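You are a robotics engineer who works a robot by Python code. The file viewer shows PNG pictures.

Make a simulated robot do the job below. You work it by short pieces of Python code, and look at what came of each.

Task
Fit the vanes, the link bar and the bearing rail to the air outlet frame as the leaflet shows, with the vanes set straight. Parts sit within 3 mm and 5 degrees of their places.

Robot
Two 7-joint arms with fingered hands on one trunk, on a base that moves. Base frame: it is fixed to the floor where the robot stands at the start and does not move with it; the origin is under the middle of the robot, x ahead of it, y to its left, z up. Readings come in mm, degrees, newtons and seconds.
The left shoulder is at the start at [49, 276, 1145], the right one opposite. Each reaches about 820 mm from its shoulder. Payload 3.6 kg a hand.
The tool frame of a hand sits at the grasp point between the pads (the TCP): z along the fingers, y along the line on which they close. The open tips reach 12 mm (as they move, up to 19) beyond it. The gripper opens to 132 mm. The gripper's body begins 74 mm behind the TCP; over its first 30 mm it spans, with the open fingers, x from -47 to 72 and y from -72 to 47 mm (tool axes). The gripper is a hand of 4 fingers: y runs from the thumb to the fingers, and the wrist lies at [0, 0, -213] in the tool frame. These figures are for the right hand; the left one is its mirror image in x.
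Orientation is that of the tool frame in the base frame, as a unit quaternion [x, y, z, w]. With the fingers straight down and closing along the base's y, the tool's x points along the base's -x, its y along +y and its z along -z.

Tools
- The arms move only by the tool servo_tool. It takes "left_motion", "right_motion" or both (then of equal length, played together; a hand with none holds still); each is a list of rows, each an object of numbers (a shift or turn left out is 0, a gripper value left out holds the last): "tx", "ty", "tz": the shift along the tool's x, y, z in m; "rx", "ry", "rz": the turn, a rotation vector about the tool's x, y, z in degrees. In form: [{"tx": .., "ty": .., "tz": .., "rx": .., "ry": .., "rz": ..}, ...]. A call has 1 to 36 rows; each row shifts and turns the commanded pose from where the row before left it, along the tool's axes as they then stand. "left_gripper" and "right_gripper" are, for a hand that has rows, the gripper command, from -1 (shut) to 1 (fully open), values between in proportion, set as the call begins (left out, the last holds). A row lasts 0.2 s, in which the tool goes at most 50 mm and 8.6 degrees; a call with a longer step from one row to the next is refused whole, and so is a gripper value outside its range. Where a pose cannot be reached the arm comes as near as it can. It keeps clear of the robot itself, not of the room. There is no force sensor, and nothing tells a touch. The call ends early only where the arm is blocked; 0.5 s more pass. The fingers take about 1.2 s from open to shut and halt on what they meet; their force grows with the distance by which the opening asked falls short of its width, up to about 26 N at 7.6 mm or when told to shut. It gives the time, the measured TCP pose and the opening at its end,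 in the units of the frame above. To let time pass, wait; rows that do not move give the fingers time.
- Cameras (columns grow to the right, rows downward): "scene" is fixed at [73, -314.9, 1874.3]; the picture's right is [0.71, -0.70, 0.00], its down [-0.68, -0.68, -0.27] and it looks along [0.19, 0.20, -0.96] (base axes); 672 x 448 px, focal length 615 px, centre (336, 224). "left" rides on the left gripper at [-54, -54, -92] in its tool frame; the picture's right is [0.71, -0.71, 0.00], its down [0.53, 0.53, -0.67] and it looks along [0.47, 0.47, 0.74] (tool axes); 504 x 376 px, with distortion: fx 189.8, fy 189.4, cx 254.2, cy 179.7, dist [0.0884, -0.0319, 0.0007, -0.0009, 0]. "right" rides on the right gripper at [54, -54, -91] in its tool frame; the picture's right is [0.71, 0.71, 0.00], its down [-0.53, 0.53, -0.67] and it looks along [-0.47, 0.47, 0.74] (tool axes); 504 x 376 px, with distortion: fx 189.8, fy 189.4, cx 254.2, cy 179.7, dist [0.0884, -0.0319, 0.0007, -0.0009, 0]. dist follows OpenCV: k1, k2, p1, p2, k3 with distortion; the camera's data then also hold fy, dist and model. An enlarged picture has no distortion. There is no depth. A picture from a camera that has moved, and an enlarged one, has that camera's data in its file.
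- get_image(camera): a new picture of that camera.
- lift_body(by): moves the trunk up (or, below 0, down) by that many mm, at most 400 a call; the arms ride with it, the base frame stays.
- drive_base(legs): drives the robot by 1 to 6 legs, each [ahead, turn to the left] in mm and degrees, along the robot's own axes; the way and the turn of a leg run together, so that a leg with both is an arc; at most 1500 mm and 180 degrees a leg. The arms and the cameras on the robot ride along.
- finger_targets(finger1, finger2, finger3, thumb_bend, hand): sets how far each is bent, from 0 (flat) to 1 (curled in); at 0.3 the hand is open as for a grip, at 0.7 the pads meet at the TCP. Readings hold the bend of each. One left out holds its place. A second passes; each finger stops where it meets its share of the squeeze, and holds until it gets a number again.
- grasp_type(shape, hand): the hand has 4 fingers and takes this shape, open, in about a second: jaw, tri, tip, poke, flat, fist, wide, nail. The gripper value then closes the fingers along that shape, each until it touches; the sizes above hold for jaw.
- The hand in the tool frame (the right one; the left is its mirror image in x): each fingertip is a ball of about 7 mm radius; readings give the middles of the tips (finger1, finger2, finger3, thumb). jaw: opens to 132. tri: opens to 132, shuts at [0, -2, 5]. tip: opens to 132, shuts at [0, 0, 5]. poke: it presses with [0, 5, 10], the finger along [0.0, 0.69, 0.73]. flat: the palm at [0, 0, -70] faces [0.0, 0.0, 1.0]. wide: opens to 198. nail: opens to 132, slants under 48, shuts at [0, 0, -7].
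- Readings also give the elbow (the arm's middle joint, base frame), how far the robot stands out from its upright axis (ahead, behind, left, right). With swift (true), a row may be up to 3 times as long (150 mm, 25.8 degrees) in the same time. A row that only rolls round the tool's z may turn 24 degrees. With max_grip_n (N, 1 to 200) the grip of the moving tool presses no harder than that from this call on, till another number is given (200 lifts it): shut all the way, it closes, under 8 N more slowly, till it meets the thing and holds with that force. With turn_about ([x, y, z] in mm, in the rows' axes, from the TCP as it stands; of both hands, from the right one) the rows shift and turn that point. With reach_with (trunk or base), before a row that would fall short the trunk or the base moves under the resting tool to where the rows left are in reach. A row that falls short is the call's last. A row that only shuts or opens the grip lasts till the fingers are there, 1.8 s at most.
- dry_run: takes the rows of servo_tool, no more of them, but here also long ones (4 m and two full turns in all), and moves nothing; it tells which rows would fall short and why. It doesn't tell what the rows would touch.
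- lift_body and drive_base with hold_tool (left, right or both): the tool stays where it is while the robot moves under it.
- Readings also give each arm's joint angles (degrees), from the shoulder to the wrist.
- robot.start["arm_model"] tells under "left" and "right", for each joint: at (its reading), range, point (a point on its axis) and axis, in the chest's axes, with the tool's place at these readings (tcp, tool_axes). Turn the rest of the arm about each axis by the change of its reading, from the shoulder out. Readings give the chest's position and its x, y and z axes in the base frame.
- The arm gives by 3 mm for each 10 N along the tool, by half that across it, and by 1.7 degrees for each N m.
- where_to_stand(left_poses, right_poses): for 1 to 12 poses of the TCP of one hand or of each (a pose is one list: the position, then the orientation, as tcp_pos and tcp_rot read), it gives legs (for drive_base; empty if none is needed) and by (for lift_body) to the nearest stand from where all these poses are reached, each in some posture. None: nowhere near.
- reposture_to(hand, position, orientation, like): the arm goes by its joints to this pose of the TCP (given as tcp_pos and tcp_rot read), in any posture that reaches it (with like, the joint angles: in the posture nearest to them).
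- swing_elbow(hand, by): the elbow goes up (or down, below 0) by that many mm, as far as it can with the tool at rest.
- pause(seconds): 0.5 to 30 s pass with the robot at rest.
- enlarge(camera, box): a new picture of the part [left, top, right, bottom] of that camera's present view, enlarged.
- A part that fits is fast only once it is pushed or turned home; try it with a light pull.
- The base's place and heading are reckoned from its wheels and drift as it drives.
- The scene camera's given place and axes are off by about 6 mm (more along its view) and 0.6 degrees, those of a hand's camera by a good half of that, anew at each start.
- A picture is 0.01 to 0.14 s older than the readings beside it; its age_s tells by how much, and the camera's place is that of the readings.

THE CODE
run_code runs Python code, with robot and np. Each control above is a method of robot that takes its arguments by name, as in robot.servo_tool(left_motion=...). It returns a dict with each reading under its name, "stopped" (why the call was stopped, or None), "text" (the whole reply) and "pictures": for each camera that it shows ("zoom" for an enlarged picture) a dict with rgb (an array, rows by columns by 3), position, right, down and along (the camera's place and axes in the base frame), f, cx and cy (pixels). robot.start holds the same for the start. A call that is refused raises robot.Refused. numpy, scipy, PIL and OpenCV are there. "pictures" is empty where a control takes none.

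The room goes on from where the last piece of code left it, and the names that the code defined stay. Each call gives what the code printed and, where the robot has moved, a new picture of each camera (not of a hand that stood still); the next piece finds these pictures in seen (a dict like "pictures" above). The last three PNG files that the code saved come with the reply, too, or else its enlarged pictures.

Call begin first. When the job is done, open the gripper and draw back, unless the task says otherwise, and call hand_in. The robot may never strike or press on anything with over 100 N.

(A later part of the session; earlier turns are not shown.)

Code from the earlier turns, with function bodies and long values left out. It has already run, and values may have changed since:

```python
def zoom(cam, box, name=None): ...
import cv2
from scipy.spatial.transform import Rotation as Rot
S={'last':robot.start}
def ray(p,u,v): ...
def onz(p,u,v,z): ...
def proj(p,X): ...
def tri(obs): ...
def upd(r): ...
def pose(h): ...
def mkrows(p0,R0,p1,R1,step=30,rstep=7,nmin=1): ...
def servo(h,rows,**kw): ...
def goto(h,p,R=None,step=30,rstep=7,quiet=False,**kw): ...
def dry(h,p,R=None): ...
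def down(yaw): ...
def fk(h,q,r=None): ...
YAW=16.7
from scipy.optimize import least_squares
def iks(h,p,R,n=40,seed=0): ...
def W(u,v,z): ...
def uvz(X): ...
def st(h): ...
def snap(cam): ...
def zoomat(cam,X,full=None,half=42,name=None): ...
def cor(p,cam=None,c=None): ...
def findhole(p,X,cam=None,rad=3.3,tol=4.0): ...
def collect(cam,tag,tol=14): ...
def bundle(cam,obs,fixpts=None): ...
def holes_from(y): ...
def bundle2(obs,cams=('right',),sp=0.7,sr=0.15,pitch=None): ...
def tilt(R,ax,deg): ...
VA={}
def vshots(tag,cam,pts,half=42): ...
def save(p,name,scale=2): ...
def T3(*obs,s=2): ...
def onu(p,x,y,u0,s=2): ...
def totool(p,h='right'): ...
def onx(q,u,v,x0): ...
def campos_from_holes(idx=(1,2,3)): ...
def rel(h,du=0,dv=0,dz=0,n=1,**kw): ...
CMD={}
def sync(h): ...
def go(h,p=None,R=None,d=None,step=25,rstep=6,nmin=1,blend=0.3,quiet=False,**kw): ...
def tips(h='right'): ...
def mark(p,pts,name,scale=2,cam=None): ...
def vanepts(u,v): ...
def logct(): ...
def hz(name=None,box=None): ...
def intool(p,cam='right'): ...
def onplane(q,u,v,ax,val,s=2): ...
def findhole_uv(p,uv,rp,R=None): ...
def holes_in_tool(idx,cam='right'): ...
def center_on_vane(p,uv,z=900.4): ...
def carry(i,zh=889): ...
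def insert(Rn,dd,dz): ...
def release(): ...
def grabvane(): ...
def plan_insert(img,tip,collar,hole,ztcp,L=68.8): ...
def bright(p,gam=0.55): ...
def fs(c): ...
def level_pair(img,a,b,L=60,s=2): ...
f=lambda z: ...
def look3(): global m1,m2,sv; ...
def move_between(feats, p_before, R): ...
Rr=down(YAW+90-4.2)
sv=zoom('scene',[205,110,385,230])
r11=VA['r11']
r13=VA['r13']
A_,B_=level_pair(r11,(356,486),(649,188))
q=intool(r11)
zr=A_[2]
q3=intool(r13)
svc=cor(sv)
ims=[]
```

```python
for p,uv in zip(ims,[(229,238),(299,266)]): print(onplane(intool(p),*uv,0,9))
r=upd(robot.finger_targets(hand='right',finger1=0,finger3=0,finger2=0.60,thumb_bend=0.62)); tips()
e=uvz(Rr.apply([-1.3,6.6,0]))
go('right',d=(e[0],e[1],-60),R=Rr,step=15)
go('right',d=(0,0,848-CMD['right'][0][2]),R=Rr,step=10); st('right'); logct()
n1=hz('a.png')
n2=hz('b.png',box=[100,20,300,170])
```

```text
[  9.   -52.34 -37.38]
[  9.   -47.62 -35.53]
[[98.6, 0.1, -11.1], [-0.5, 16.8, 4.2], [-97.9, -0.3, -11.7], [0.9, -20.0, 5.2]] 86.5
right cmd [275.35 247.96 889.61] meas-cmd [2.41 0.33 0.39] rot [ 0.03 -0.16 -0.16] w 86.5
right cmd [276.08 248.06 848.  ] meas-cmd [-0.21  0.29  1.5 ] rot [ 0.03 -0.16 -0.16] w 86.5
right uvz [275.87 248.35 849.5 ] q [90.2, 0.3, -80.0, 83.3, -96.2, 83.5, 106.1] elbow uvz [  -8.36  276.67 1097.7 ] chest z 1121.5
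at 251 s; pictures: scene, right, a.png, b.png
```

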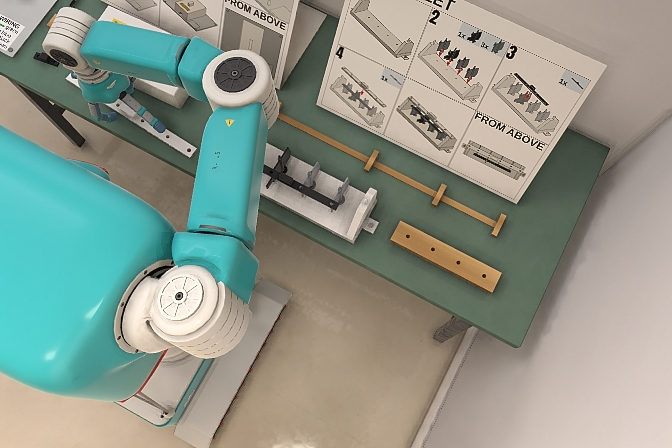

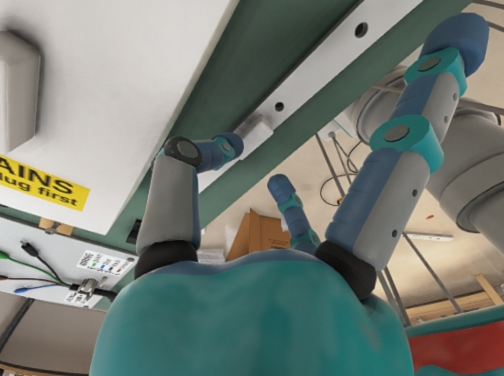

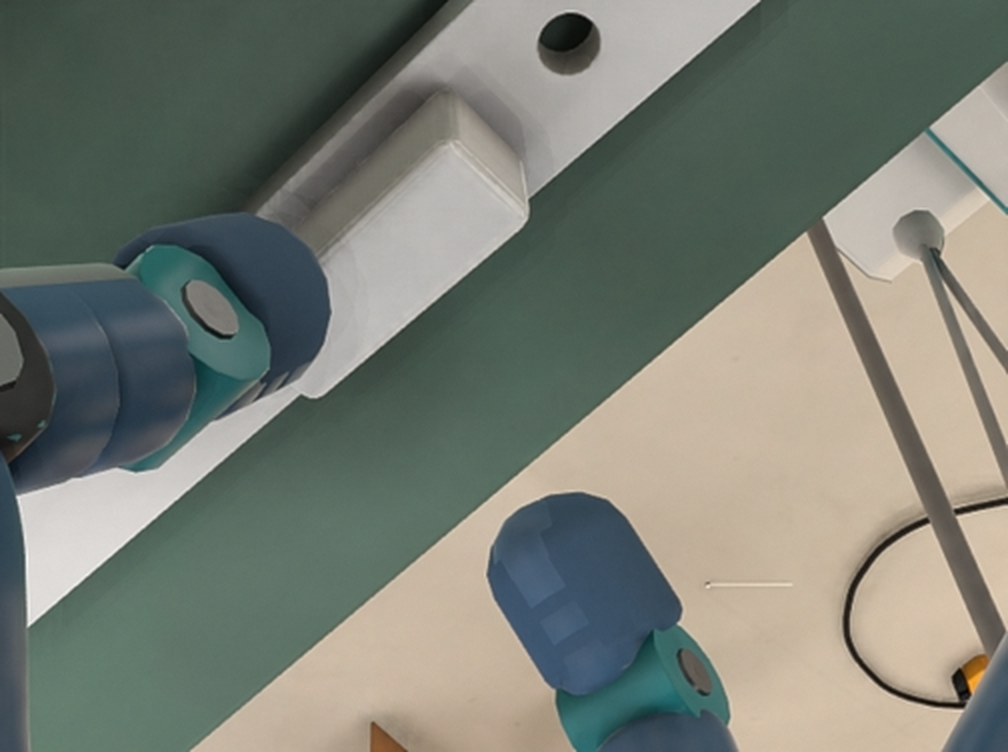

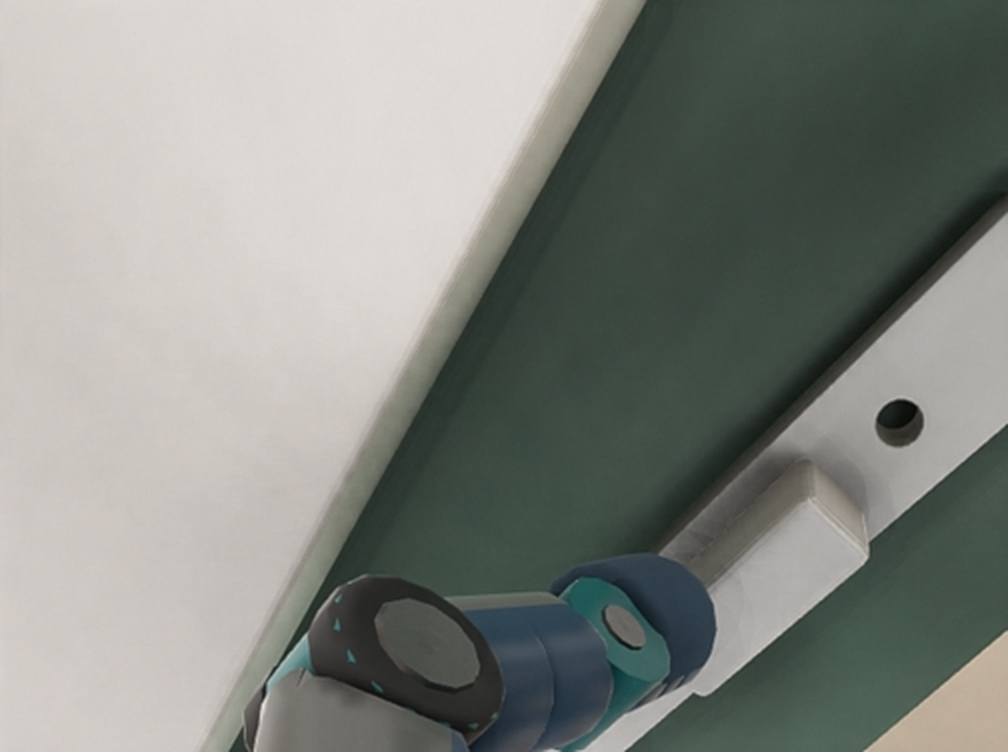

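```python
n3=hz('a.png',box=[320,2,420,77]); tips()
g=cv2.GaussianBlur(n3['rgb'].mean(2).astype(np.float32),(0,0),1)
def darkblob(p,uv,rad,thr=0.72,s=2):
    g=cv2.GaussianBlur(p['rgb'].mean(2).astype(np.float32),(0,0),0.7)
    x,y=int(uv[0]/s),int(uv[1]/s);R=int(rad/s)
    x0,y0=max(x-R,0),max(y-R,0);sub=g[y0:y+R,x0:x+R]
    m=(sub<thr*np.percentile(sub,80)).astype(np.uint8);n,lab=cv2.connectedComponents(m)
    i=lab[y-y0,x-x0]
    c=max(cv2.findContours((lab==i).astype(np.uint8),cv2.RETR_EXTERNAL,cv2.CHAIN_APPROX_NONE)[0],key=len)
    (cx,cy),ab,_=cv2.fitEllipse(c);return ((cx+x0+.5)*s,(cy+y0+.5)*s),ab
q1,q2,q3=intool(n1),intool(n2),intool(n3)
zr=848.5-807
print(onplane(q1,569,43,2,zr),[onplane(q1,*uv,2,zr-14) for uv in [(454,141),(528,213),(315,399)]])
print('box top',[onplane(q2,*uv,2,zr-47).round(1) for uv in [(600,0),(200,750)]],'bottom',[onplane(q2,*uv,2,zr+5).round(1) for uv in [(647,0),(320,595)]])
```

```text
[[98.6, 0.1, -11.1], [-0.1, 23.1, 4.8], [-97.9, -0.3, -11.7], [0.9, -20.0, 5.2]] 86.5
[31.69 -6.14 41.5 ] [array([ 19.16, -11.81,  27.5 ]), array([19.19, -0.19, 27.5 ]), array([-15.36,   0.24,  27.5 ])]
box top [array([ 44.6, -62.8,  -5.5]), array([-46.1, -52.7,  -5.5])] bottom [array([ 41.6, -62.2,  46.5]), array([-56.3, -50.6,  46.5])]
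at 251 s; pictures: a.png
```

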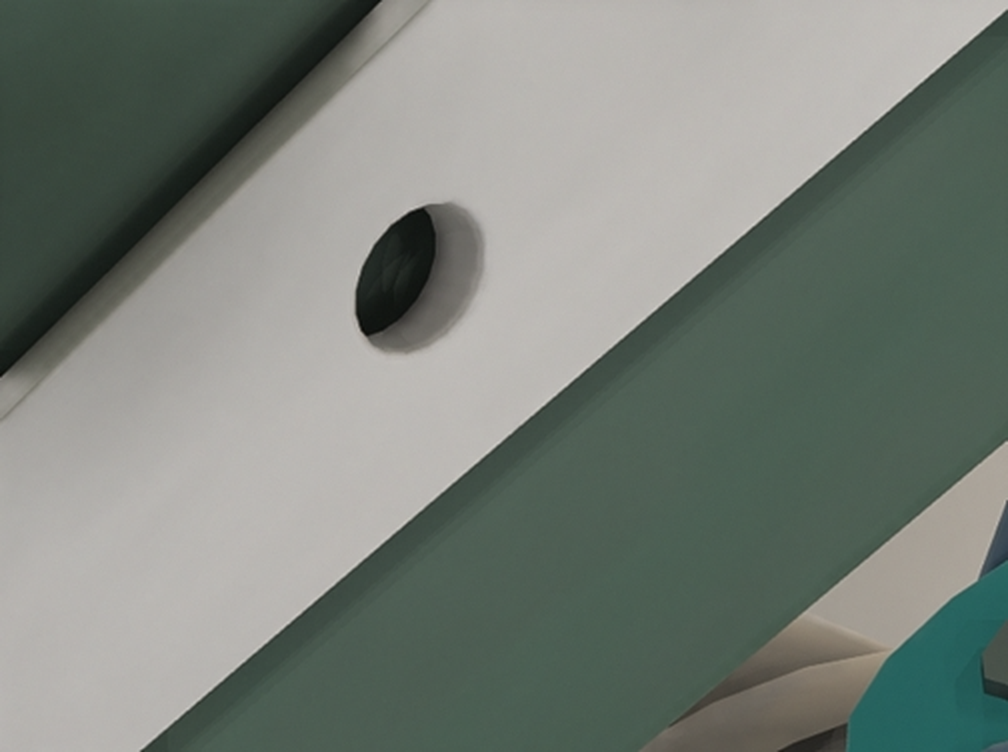

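```python
def pair2(pa,a,pb,b,L=60):
    qa,qb=intool(pa),intool(pb)
    f=lambda z: np.linalg.norm(onplane(qa,*a,2,z[0])-onplane(qb,*b,2,z[0]))-L
    z=least_squares(f,[20.]).x[0]; return onplane(qa,*a,2,z),onplane(qb,*b,2,z)
A_,B_=pair2(n1,(569,43),n3,(420,277));print(A_,B_)
def tgo(x=0,y=0,z=0,**kw):
    return go('right',d=tuple(uvz(CMD['right'][1].apply([x,y,z]))),**kw)
tgo(1.6,-0.3,A_[2]-19.5,step=5,blend=0); tips()
n1=hz('a.png')
tgo(0,6,2,step=2,blend=0)
tgo(0,6,2,step=2,blend=0); tips()
n1b=hz('b.png')
```

```text
[31.52 -5.8  42.45] [91.52 -5.67 42.45]
right cmd [274.38 248.33 825.5 ] meas-cmd [0.1  1.17 1.3 ] rot [ 0.02 -0.11 -0.11] w 86.5
[[98.6, 0.1, -11.1], [-0.1, 23.1, 4.8], [-97.9, -0.3, -11.7], [0.9, -20.0, 5.2]] 86.5
right cmd [274.82 242.34 823.5 ] meas-cmd [2.74 1.08 0.3 ] rot [ 0.02 -0.11 -0.11] w 86.5
right cmd [275.26 236.36 821.5 ] meas-cmd [2.17 0.87 0.4 ] rot [-0.14 -0.14 -0.11] w 86.5
[[98.6, 0.1, -11.1], [-0.1, 23.1, 4.8], [-97.9, -0.3, -11.7], [0.9, -20.0, 5.2]] 86.5
at 254 s; pictures: scene, right, a.png, b.png
```

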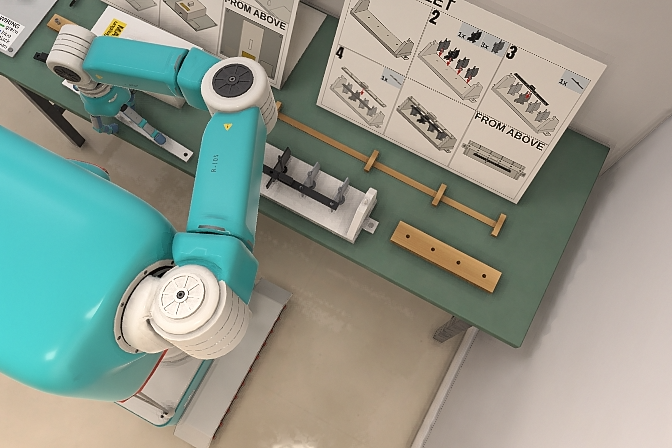

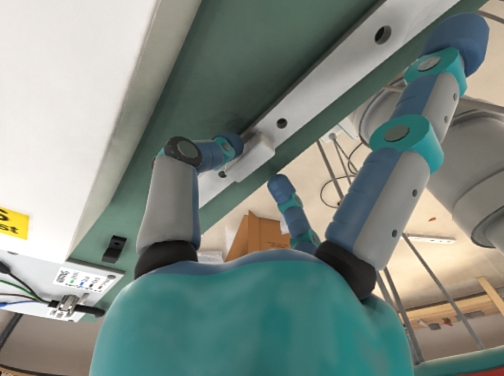

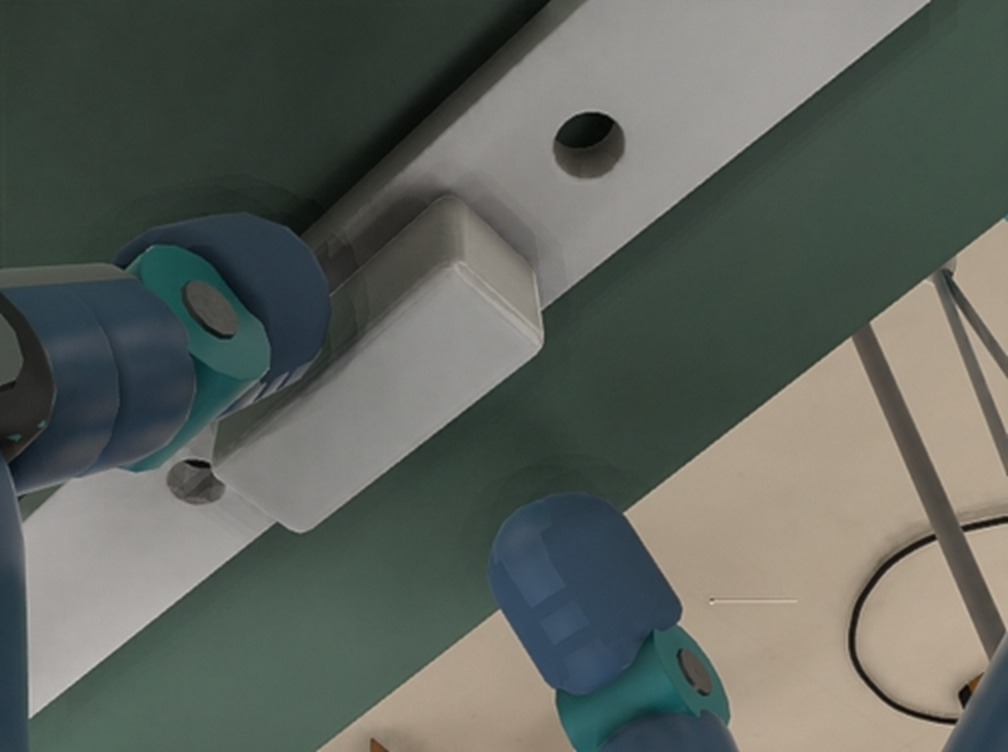

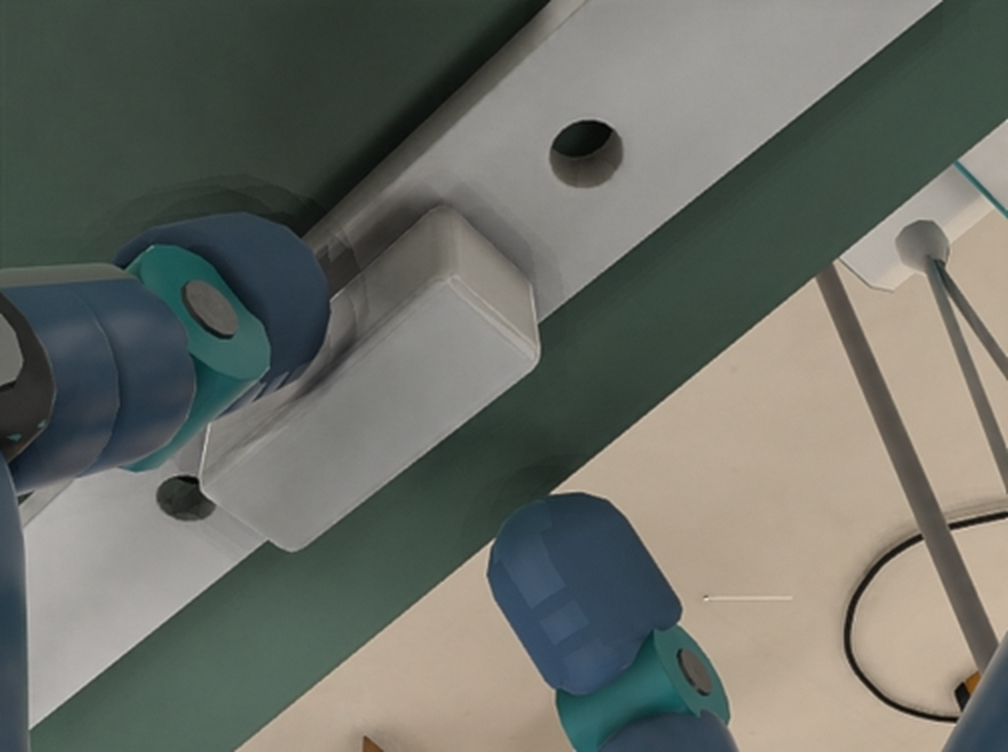

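```python
A_,B_=level_pair(n1b,(186,498),(586,154));print(A_,B_)
c_=(A_+B_)/2
tgo(c_[0],c_[1],c_[2]-14,step=3,blend=0)
n1=hz('a.png'); n3=hz('b.png',box=[350,2,450,77])
```

```text
[-29.13  -6.56  14.74] [30.87 -6.65 14.74]
right cmd [273.9  242.88 820.76] meas-cmd [ 0.59 -0.38  0.54] rot [ 0.02 -0.11 -0.11] w 86.5
at 255 s; pictures: scene, right, a.png, b.png
```

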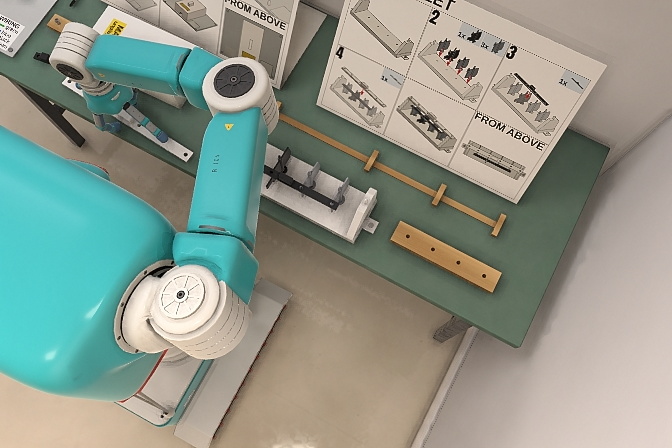

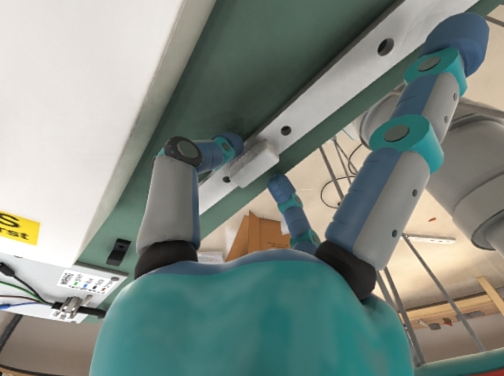

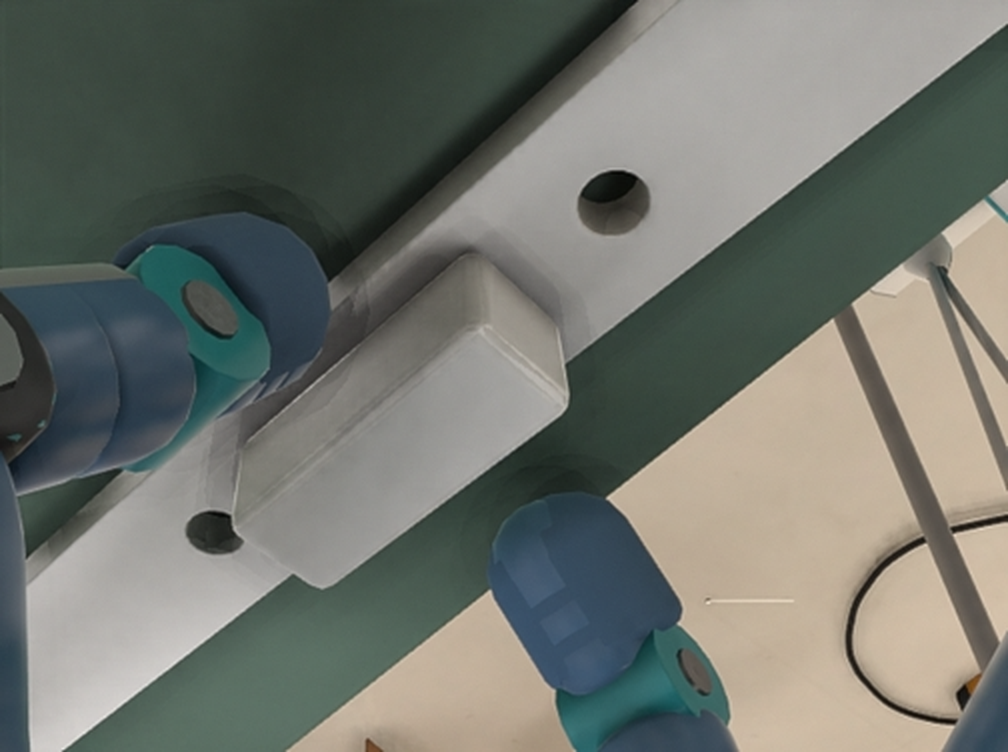

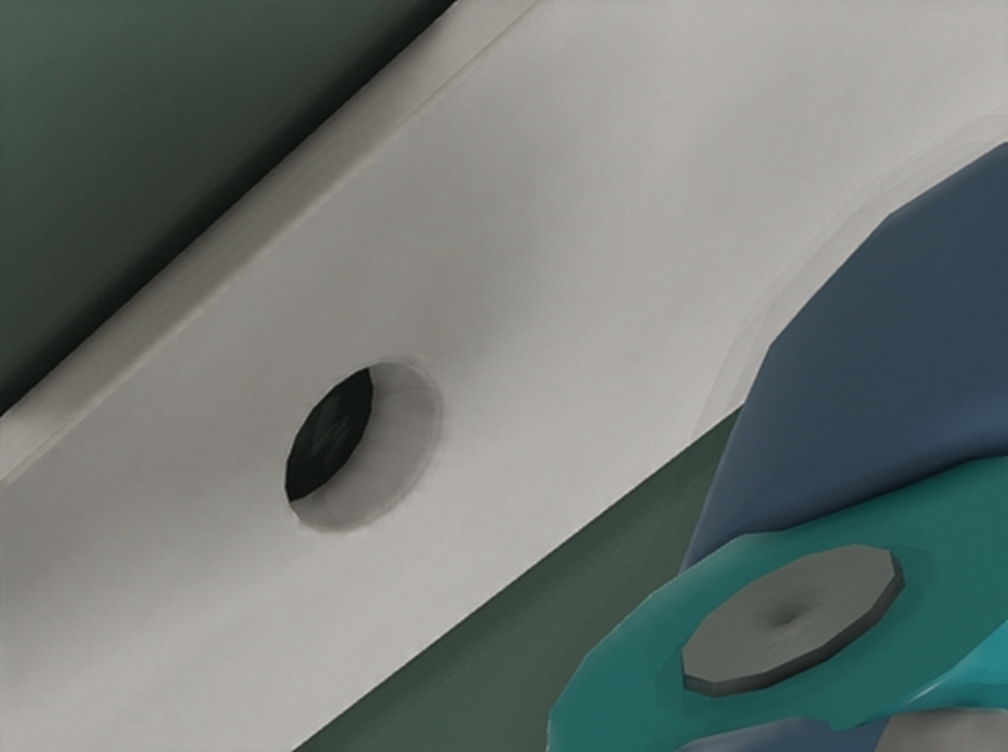

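```python
print(level_pair(n1,(214,532),(614,202)),pair2(n1,(614,202),n3,(364,444)))
r=upd(robot.finger_targets(hand='right',finger1=0,finger3=0,finger2=0.645,thumb_bend=0.645)); tips()
r=upd(robot.finger_targets(hand='right',finger1=0,finger3=0,finger2=0.72,thumb_bend=0.70)); tips(); print(r['right_bend'])
n4=hz('a.png')
tgo(0,0,-8,step=2,blend=0); tips()
n5=hz('b.png'); n6=hz('c.png',box=[350,2,450,77])
```

```text
(array([-30.1 ,  -1.41,  13.67]), array([29.9 , -1.45, 13.67])) (array([29.82, -1.28, 14.01]), array([89.82, -1.58, 14.01]))
[[98.6, 0.1, -11.1], [0.1, 17.1, 5.5], [-97.9, -0.3, -11.7], [-0.1, -16.9, 4.5]] 86.1
[[98.6, 0.1, -11.1], [0.9, 18.7, 9.3], [-97.9, -0.3, -11.7], [0.6, -3.8, 3.9]] 84.5
[0.0, 0.61, 0.01, 0.7]
right cmd [273.91 242.88 828.76] meas-cmd [ 1.63 -0.38 -0.56] rot [ 0.02 -0.11 -0.11] w 84.8
[[98.6, 0.1, -11.1], [-0.3, 18.8, 10.1], [-97.9, -0.3, -11.7], [0.6, -3.8, 3.9]] 84.8
at 258 s; pictures: scene, right, a.png, b.png, c.png
```

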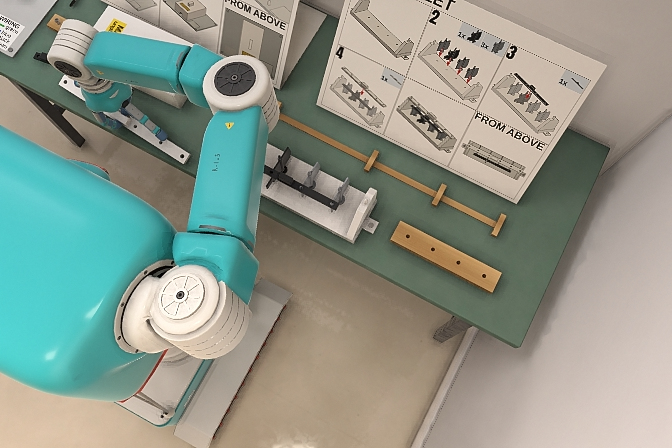

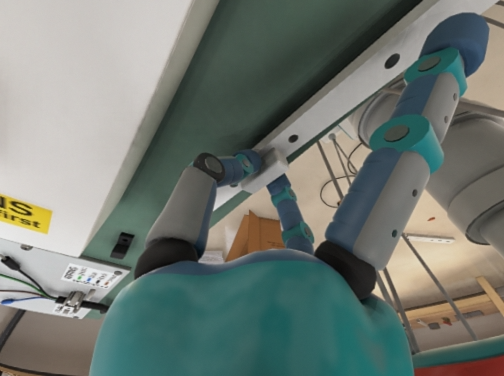

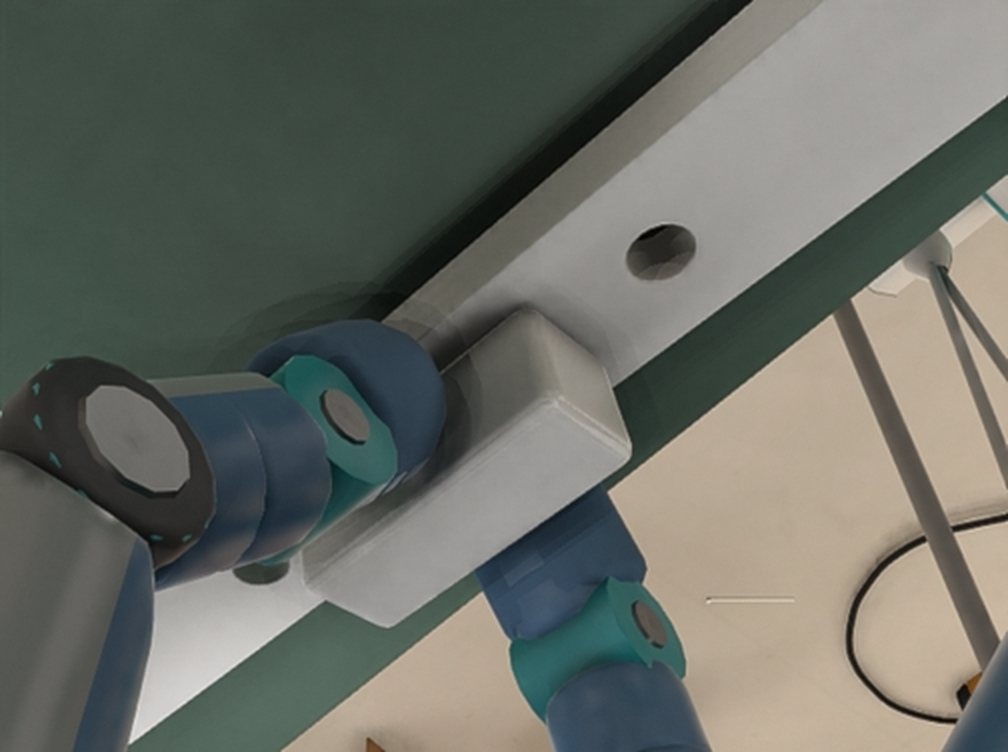

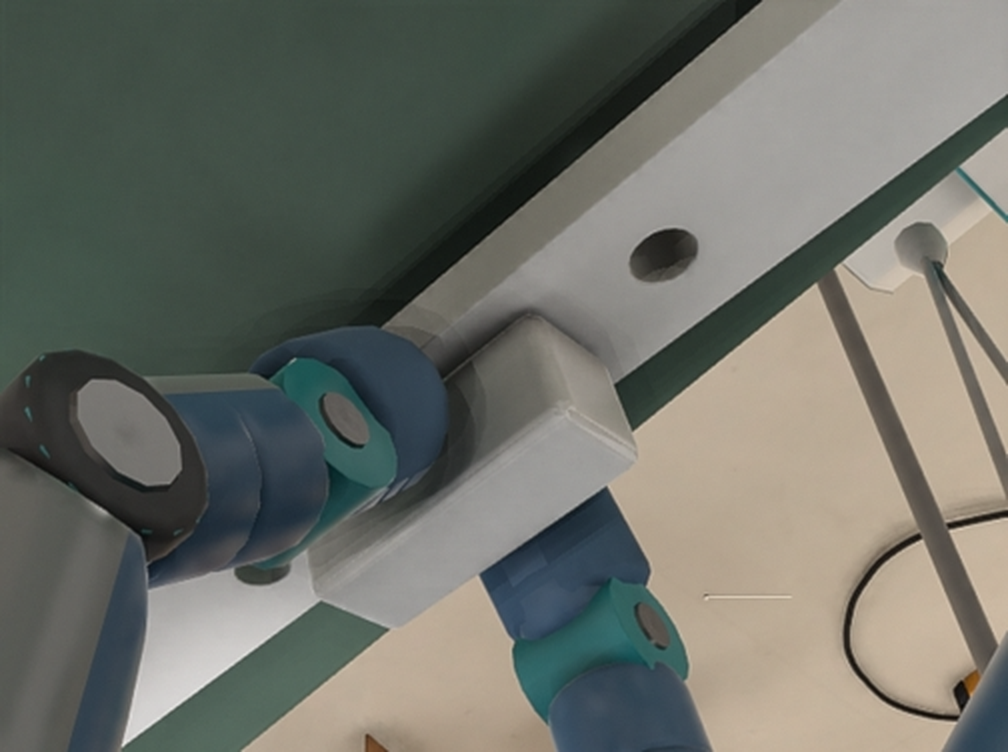

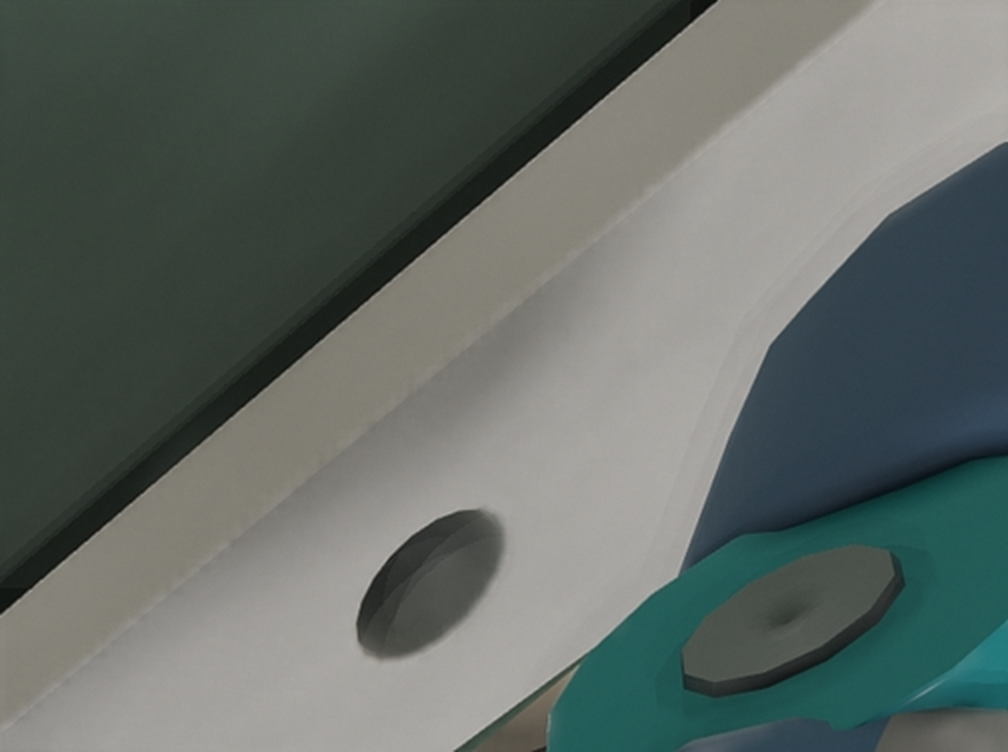

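```python
tgo(0,-4,0,step=2,blend=0)
tgo(0,0,6.5,step=2,blend=0)
r=upd(robot.finger_targets(hand='right',finger1=0,finger3=0,finger2=0.58,thumb_bend=0.645)); tips()
r=upd(robot.pause(seconds=0.5)); tips()
n1=hz('a.png')
```

```text
right cmd [273.61 246.87 828.76] meas-cmd [-0.22  1.05 -1.06] rot [ 0.02 -0.11 -0.11] w 84.8
right cmd [273.61 246.87 822.26] meas-cmd [1.61 0.86 0.64] rot [ 0.02 -0.11 -0.11] w 84.8
[[98.6, 0.1, -11.1], [-0.2, 30.5, 7.6], [-97.9, -0.3, -11.7], [-0.4, -16.8, 4.7]] 86.2
[[98.6, 0.1, -11.1], [-0.3, 29.0, 4.8], [-97.9, -0.3, -11.7], [-0.5, -16.2, 5.1]] 86.2
at 262 s; pictures: scene, right, a.png
```

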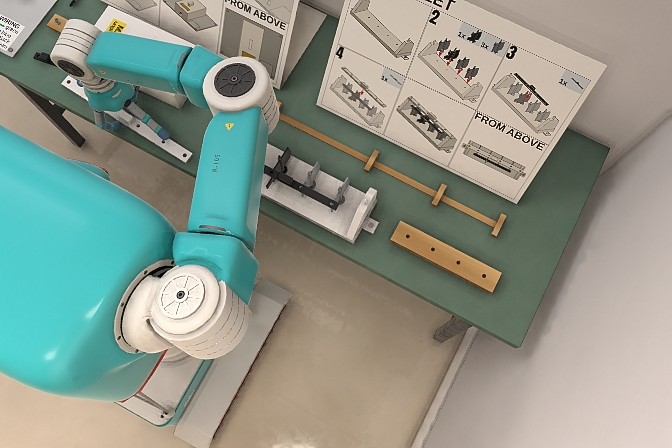

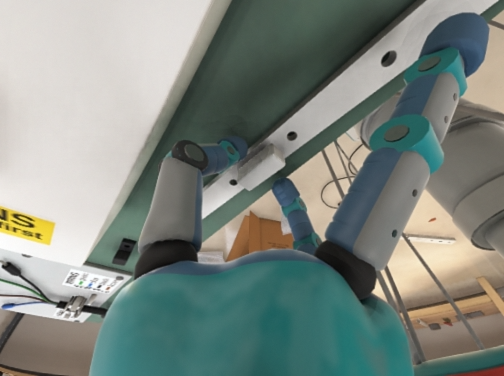

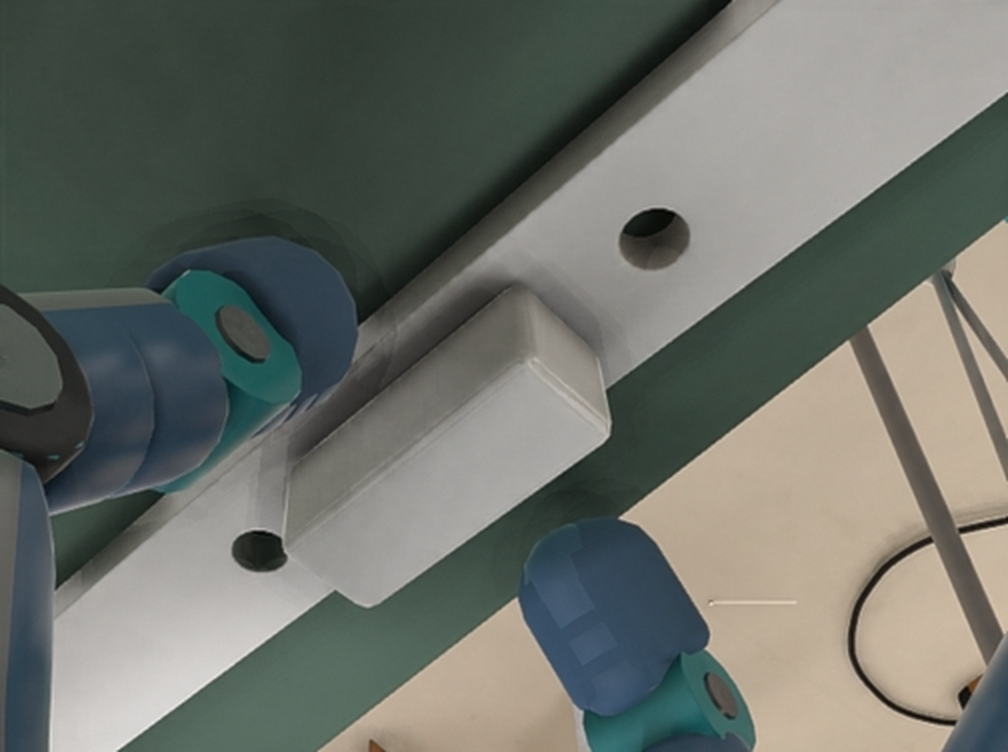

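```python
A_,B_=level_pair(n1,(260,551),(654,238));print(A_,B_)
c_=(A_+B_)/2;yw=np.degrees(np.arctan2(B_[1]-A_[1],B_[0]-A_[0]));print(c_,yw)
tgo(c_[0],c_[1],-22,step=6,blend=0)
go('right',d=(0,0,0),R=CMD['right'][1]*Rot.from_euler('z',yw,degrees=True),nmin=4,g=-0.64,blend=0); tips(); print(S['last']['right_shape'])
tgo(0,0,22+c_[2]-14,step=5,blend=0); tips()
n1=hz('a.png')
```

```text
[-30.28   5.65  15.94] [29.72  5.56 15.94]
[-0.28  5.6  15.94] -0.08699793017727796
right cmd [274.32 241.31 844.26] meas-cmd [ 1.76 -0.62  0.24] rot [-0.14 -0.14 -0.11] w 86.2
right cmd [274.32 241.31 844.26] meas-cmd [ 1.86 -0.59 -0.86] rot [ 0.02 -0.11 -0.2 ] w 24.0
[[95.6, -0.2, -9.7], [0.2, 19.9, 4.8], [-94.6, 1.0, -7.6], [0.2, -18.8, 5.4]] 24.0
tip
right cmd [274.3  241.31 820.32] meas-cmd [ 0.45  0.34 -1.02] rot [ 0.02 -0.11 -0.2 ] w 24.0
[[96.4, -0.4, -8.7], [0.2, 19.9, 4.8], [-94.6, 1.0, -7.6], [0.2, -18.8, 5.4]] 24.0
at 266 s; pictures: scene, right, a.png
```

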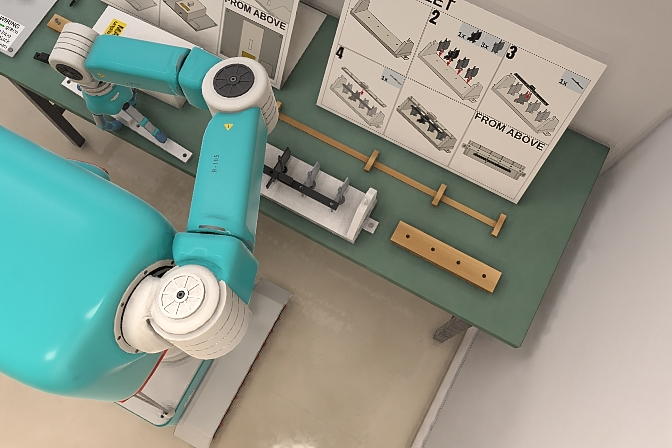

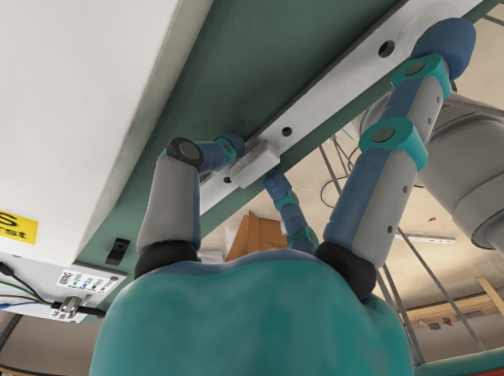

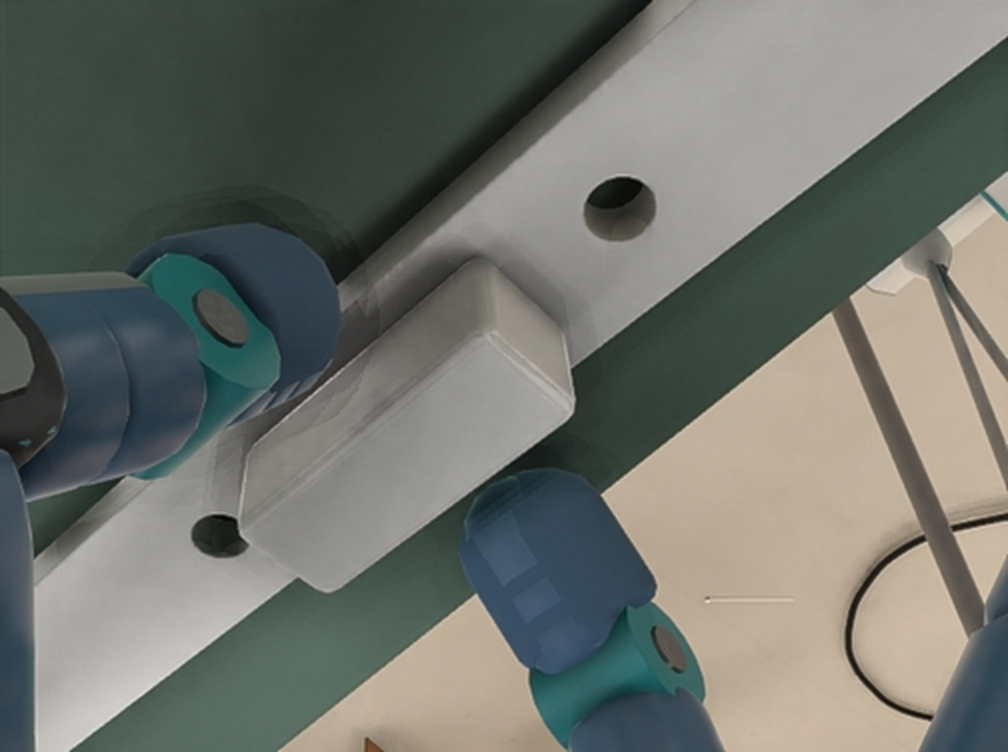

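```python
print(level_pair(n1,(219,536),(619,209)))
go('right',d=(0,0,0),nmin=5,g=-1,max_grip_n=16,blend=0); tips()
n4=hz('a.png')
tgo(0,0,-8,step=2,blend=0); tips()
n5=hz('b.png'); n6=hz('c.png',box=[350,2,450,77])
```

```text
(array([-30.24,  -0.54,  13.76]), array([29.76, -0.49, 13.76]))
right cmd [274.3  241.31 820.32] meas-cmd [ 0.3   0.5  -0.82] rot [ 0.02 -0.11 -0.2 ] w 9.2
[[77.9, -0.1, 3.3], [-0.7, 9.7, 5.9], [-77.8, -0.1, 3.0], [1.0, -10.4, 5.5]] 9.2
right cmd [274.31 241.31 828.32] meas-cmd [1.55 1.51 0.48] rot [ 0.02 -0.11 -0.2 ] w 9.2
[[76.1, 0.3, 3.4], [-0.7, 9.7, 5.9], [-76.3, -0.3, 3.9], [1.0, -10.4, 5.5]] 9.2
at 270 s; pictures: scene, right, a.png, b.png, c.png
```

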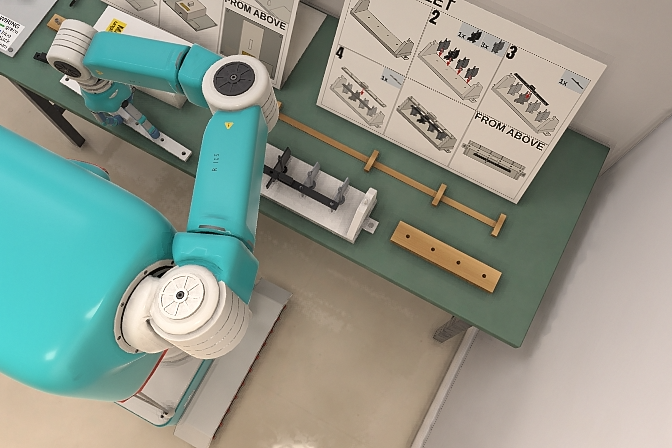

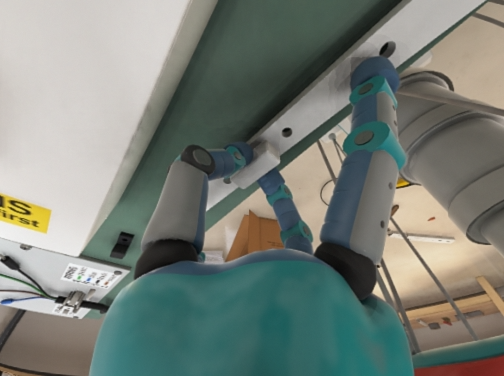

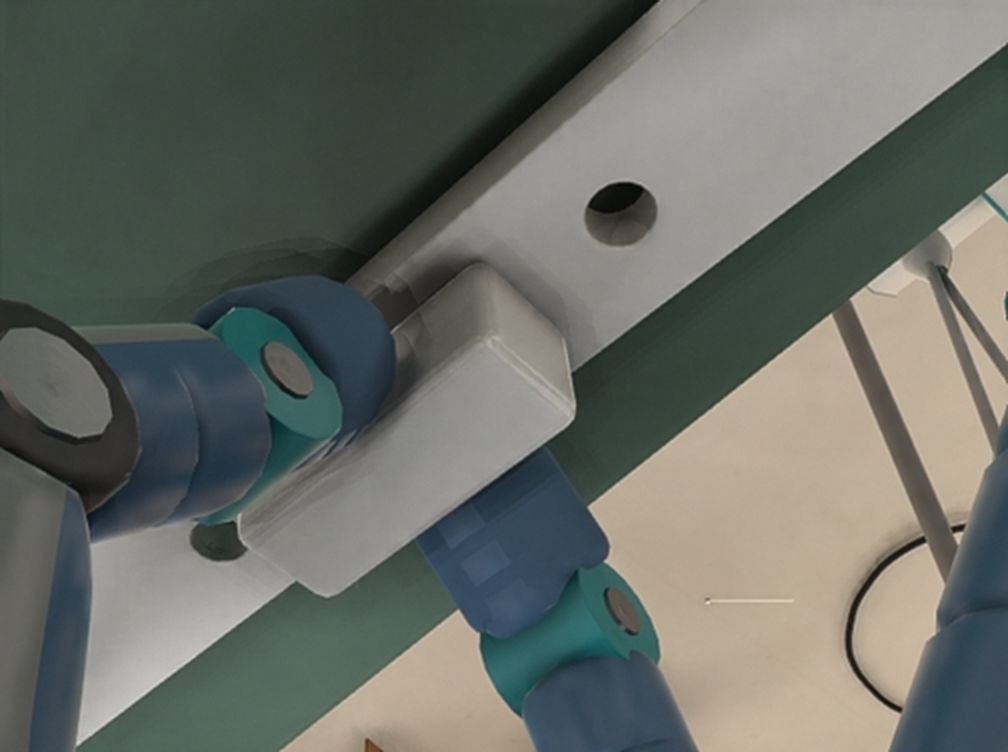

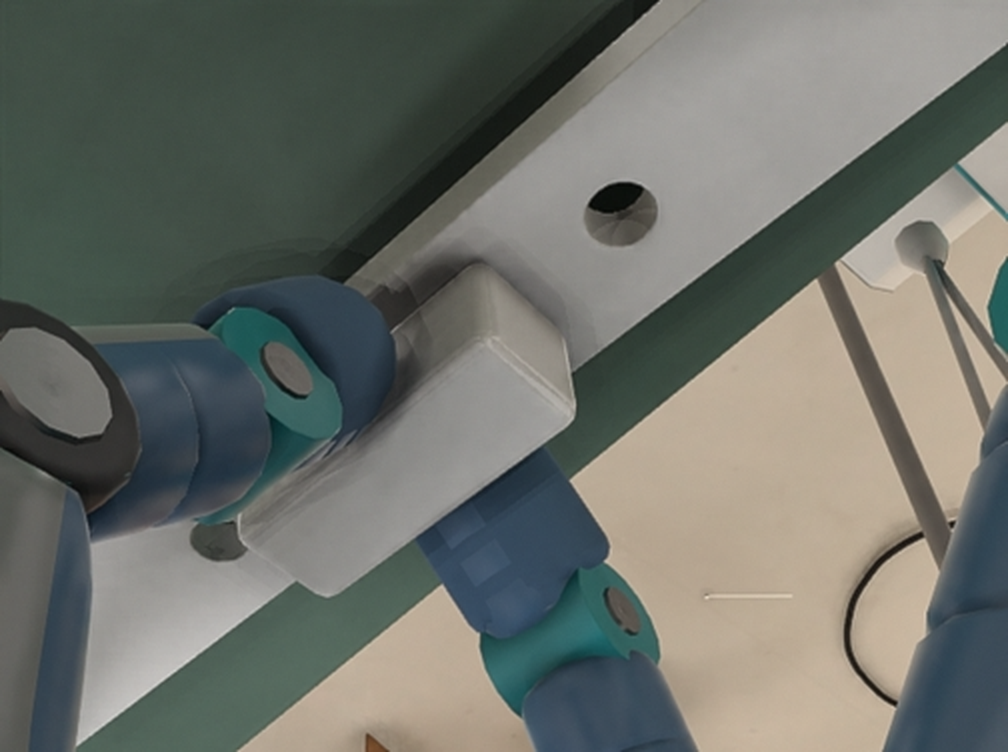

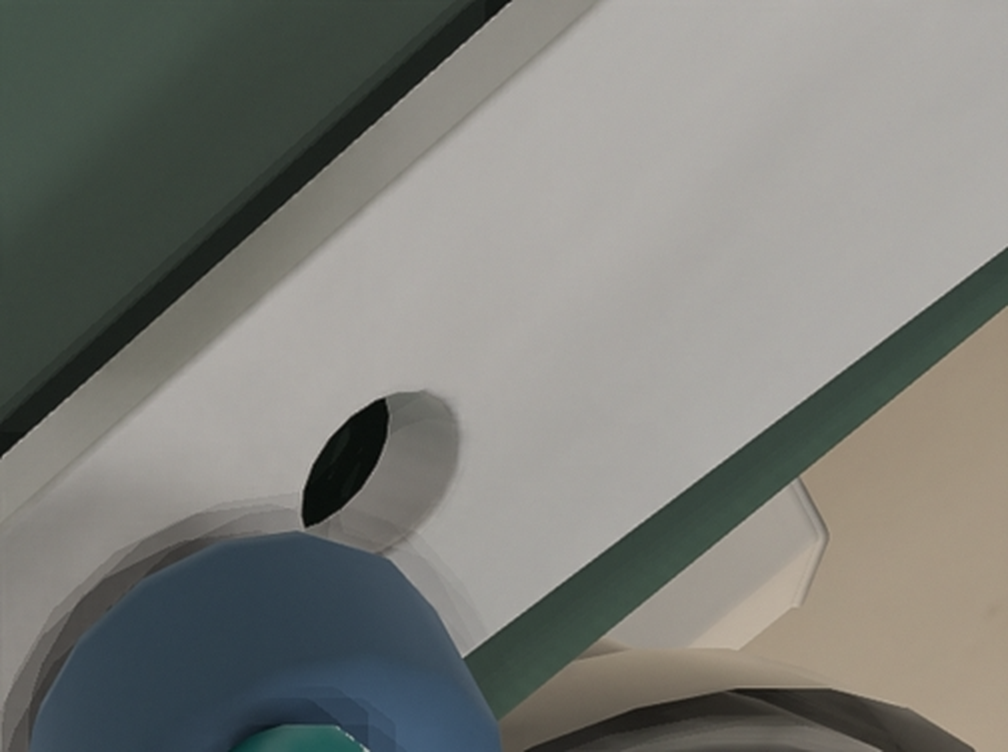

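```python
r=upd(robot.finger_targets(hand='right',finger1=0,finger3=0)); tips(); print(r['right_bend'])
r=upd(robot.pause(seconds=2)); tips()
n5=hz('a.png'); n6=hz('b.png',box=[350,2,450,77])
```

```text
[[93.4, -0.4, -8.1], [0.2, 10.8, 5.3], [-92.9, 0.6, -5.4], [1.0, -10.4, 5.5]] 80.6
[0.08, 0.68, 0.08, 0.67]
[[95.5, 0.3, -10.6], [0.2, 10.8, 5.3], [-96.7, 0.2, -9.1], [1.0, -10.4, 5.5]] 83.0
at 273 s; pictures: scene, right, a.png, b.png
```

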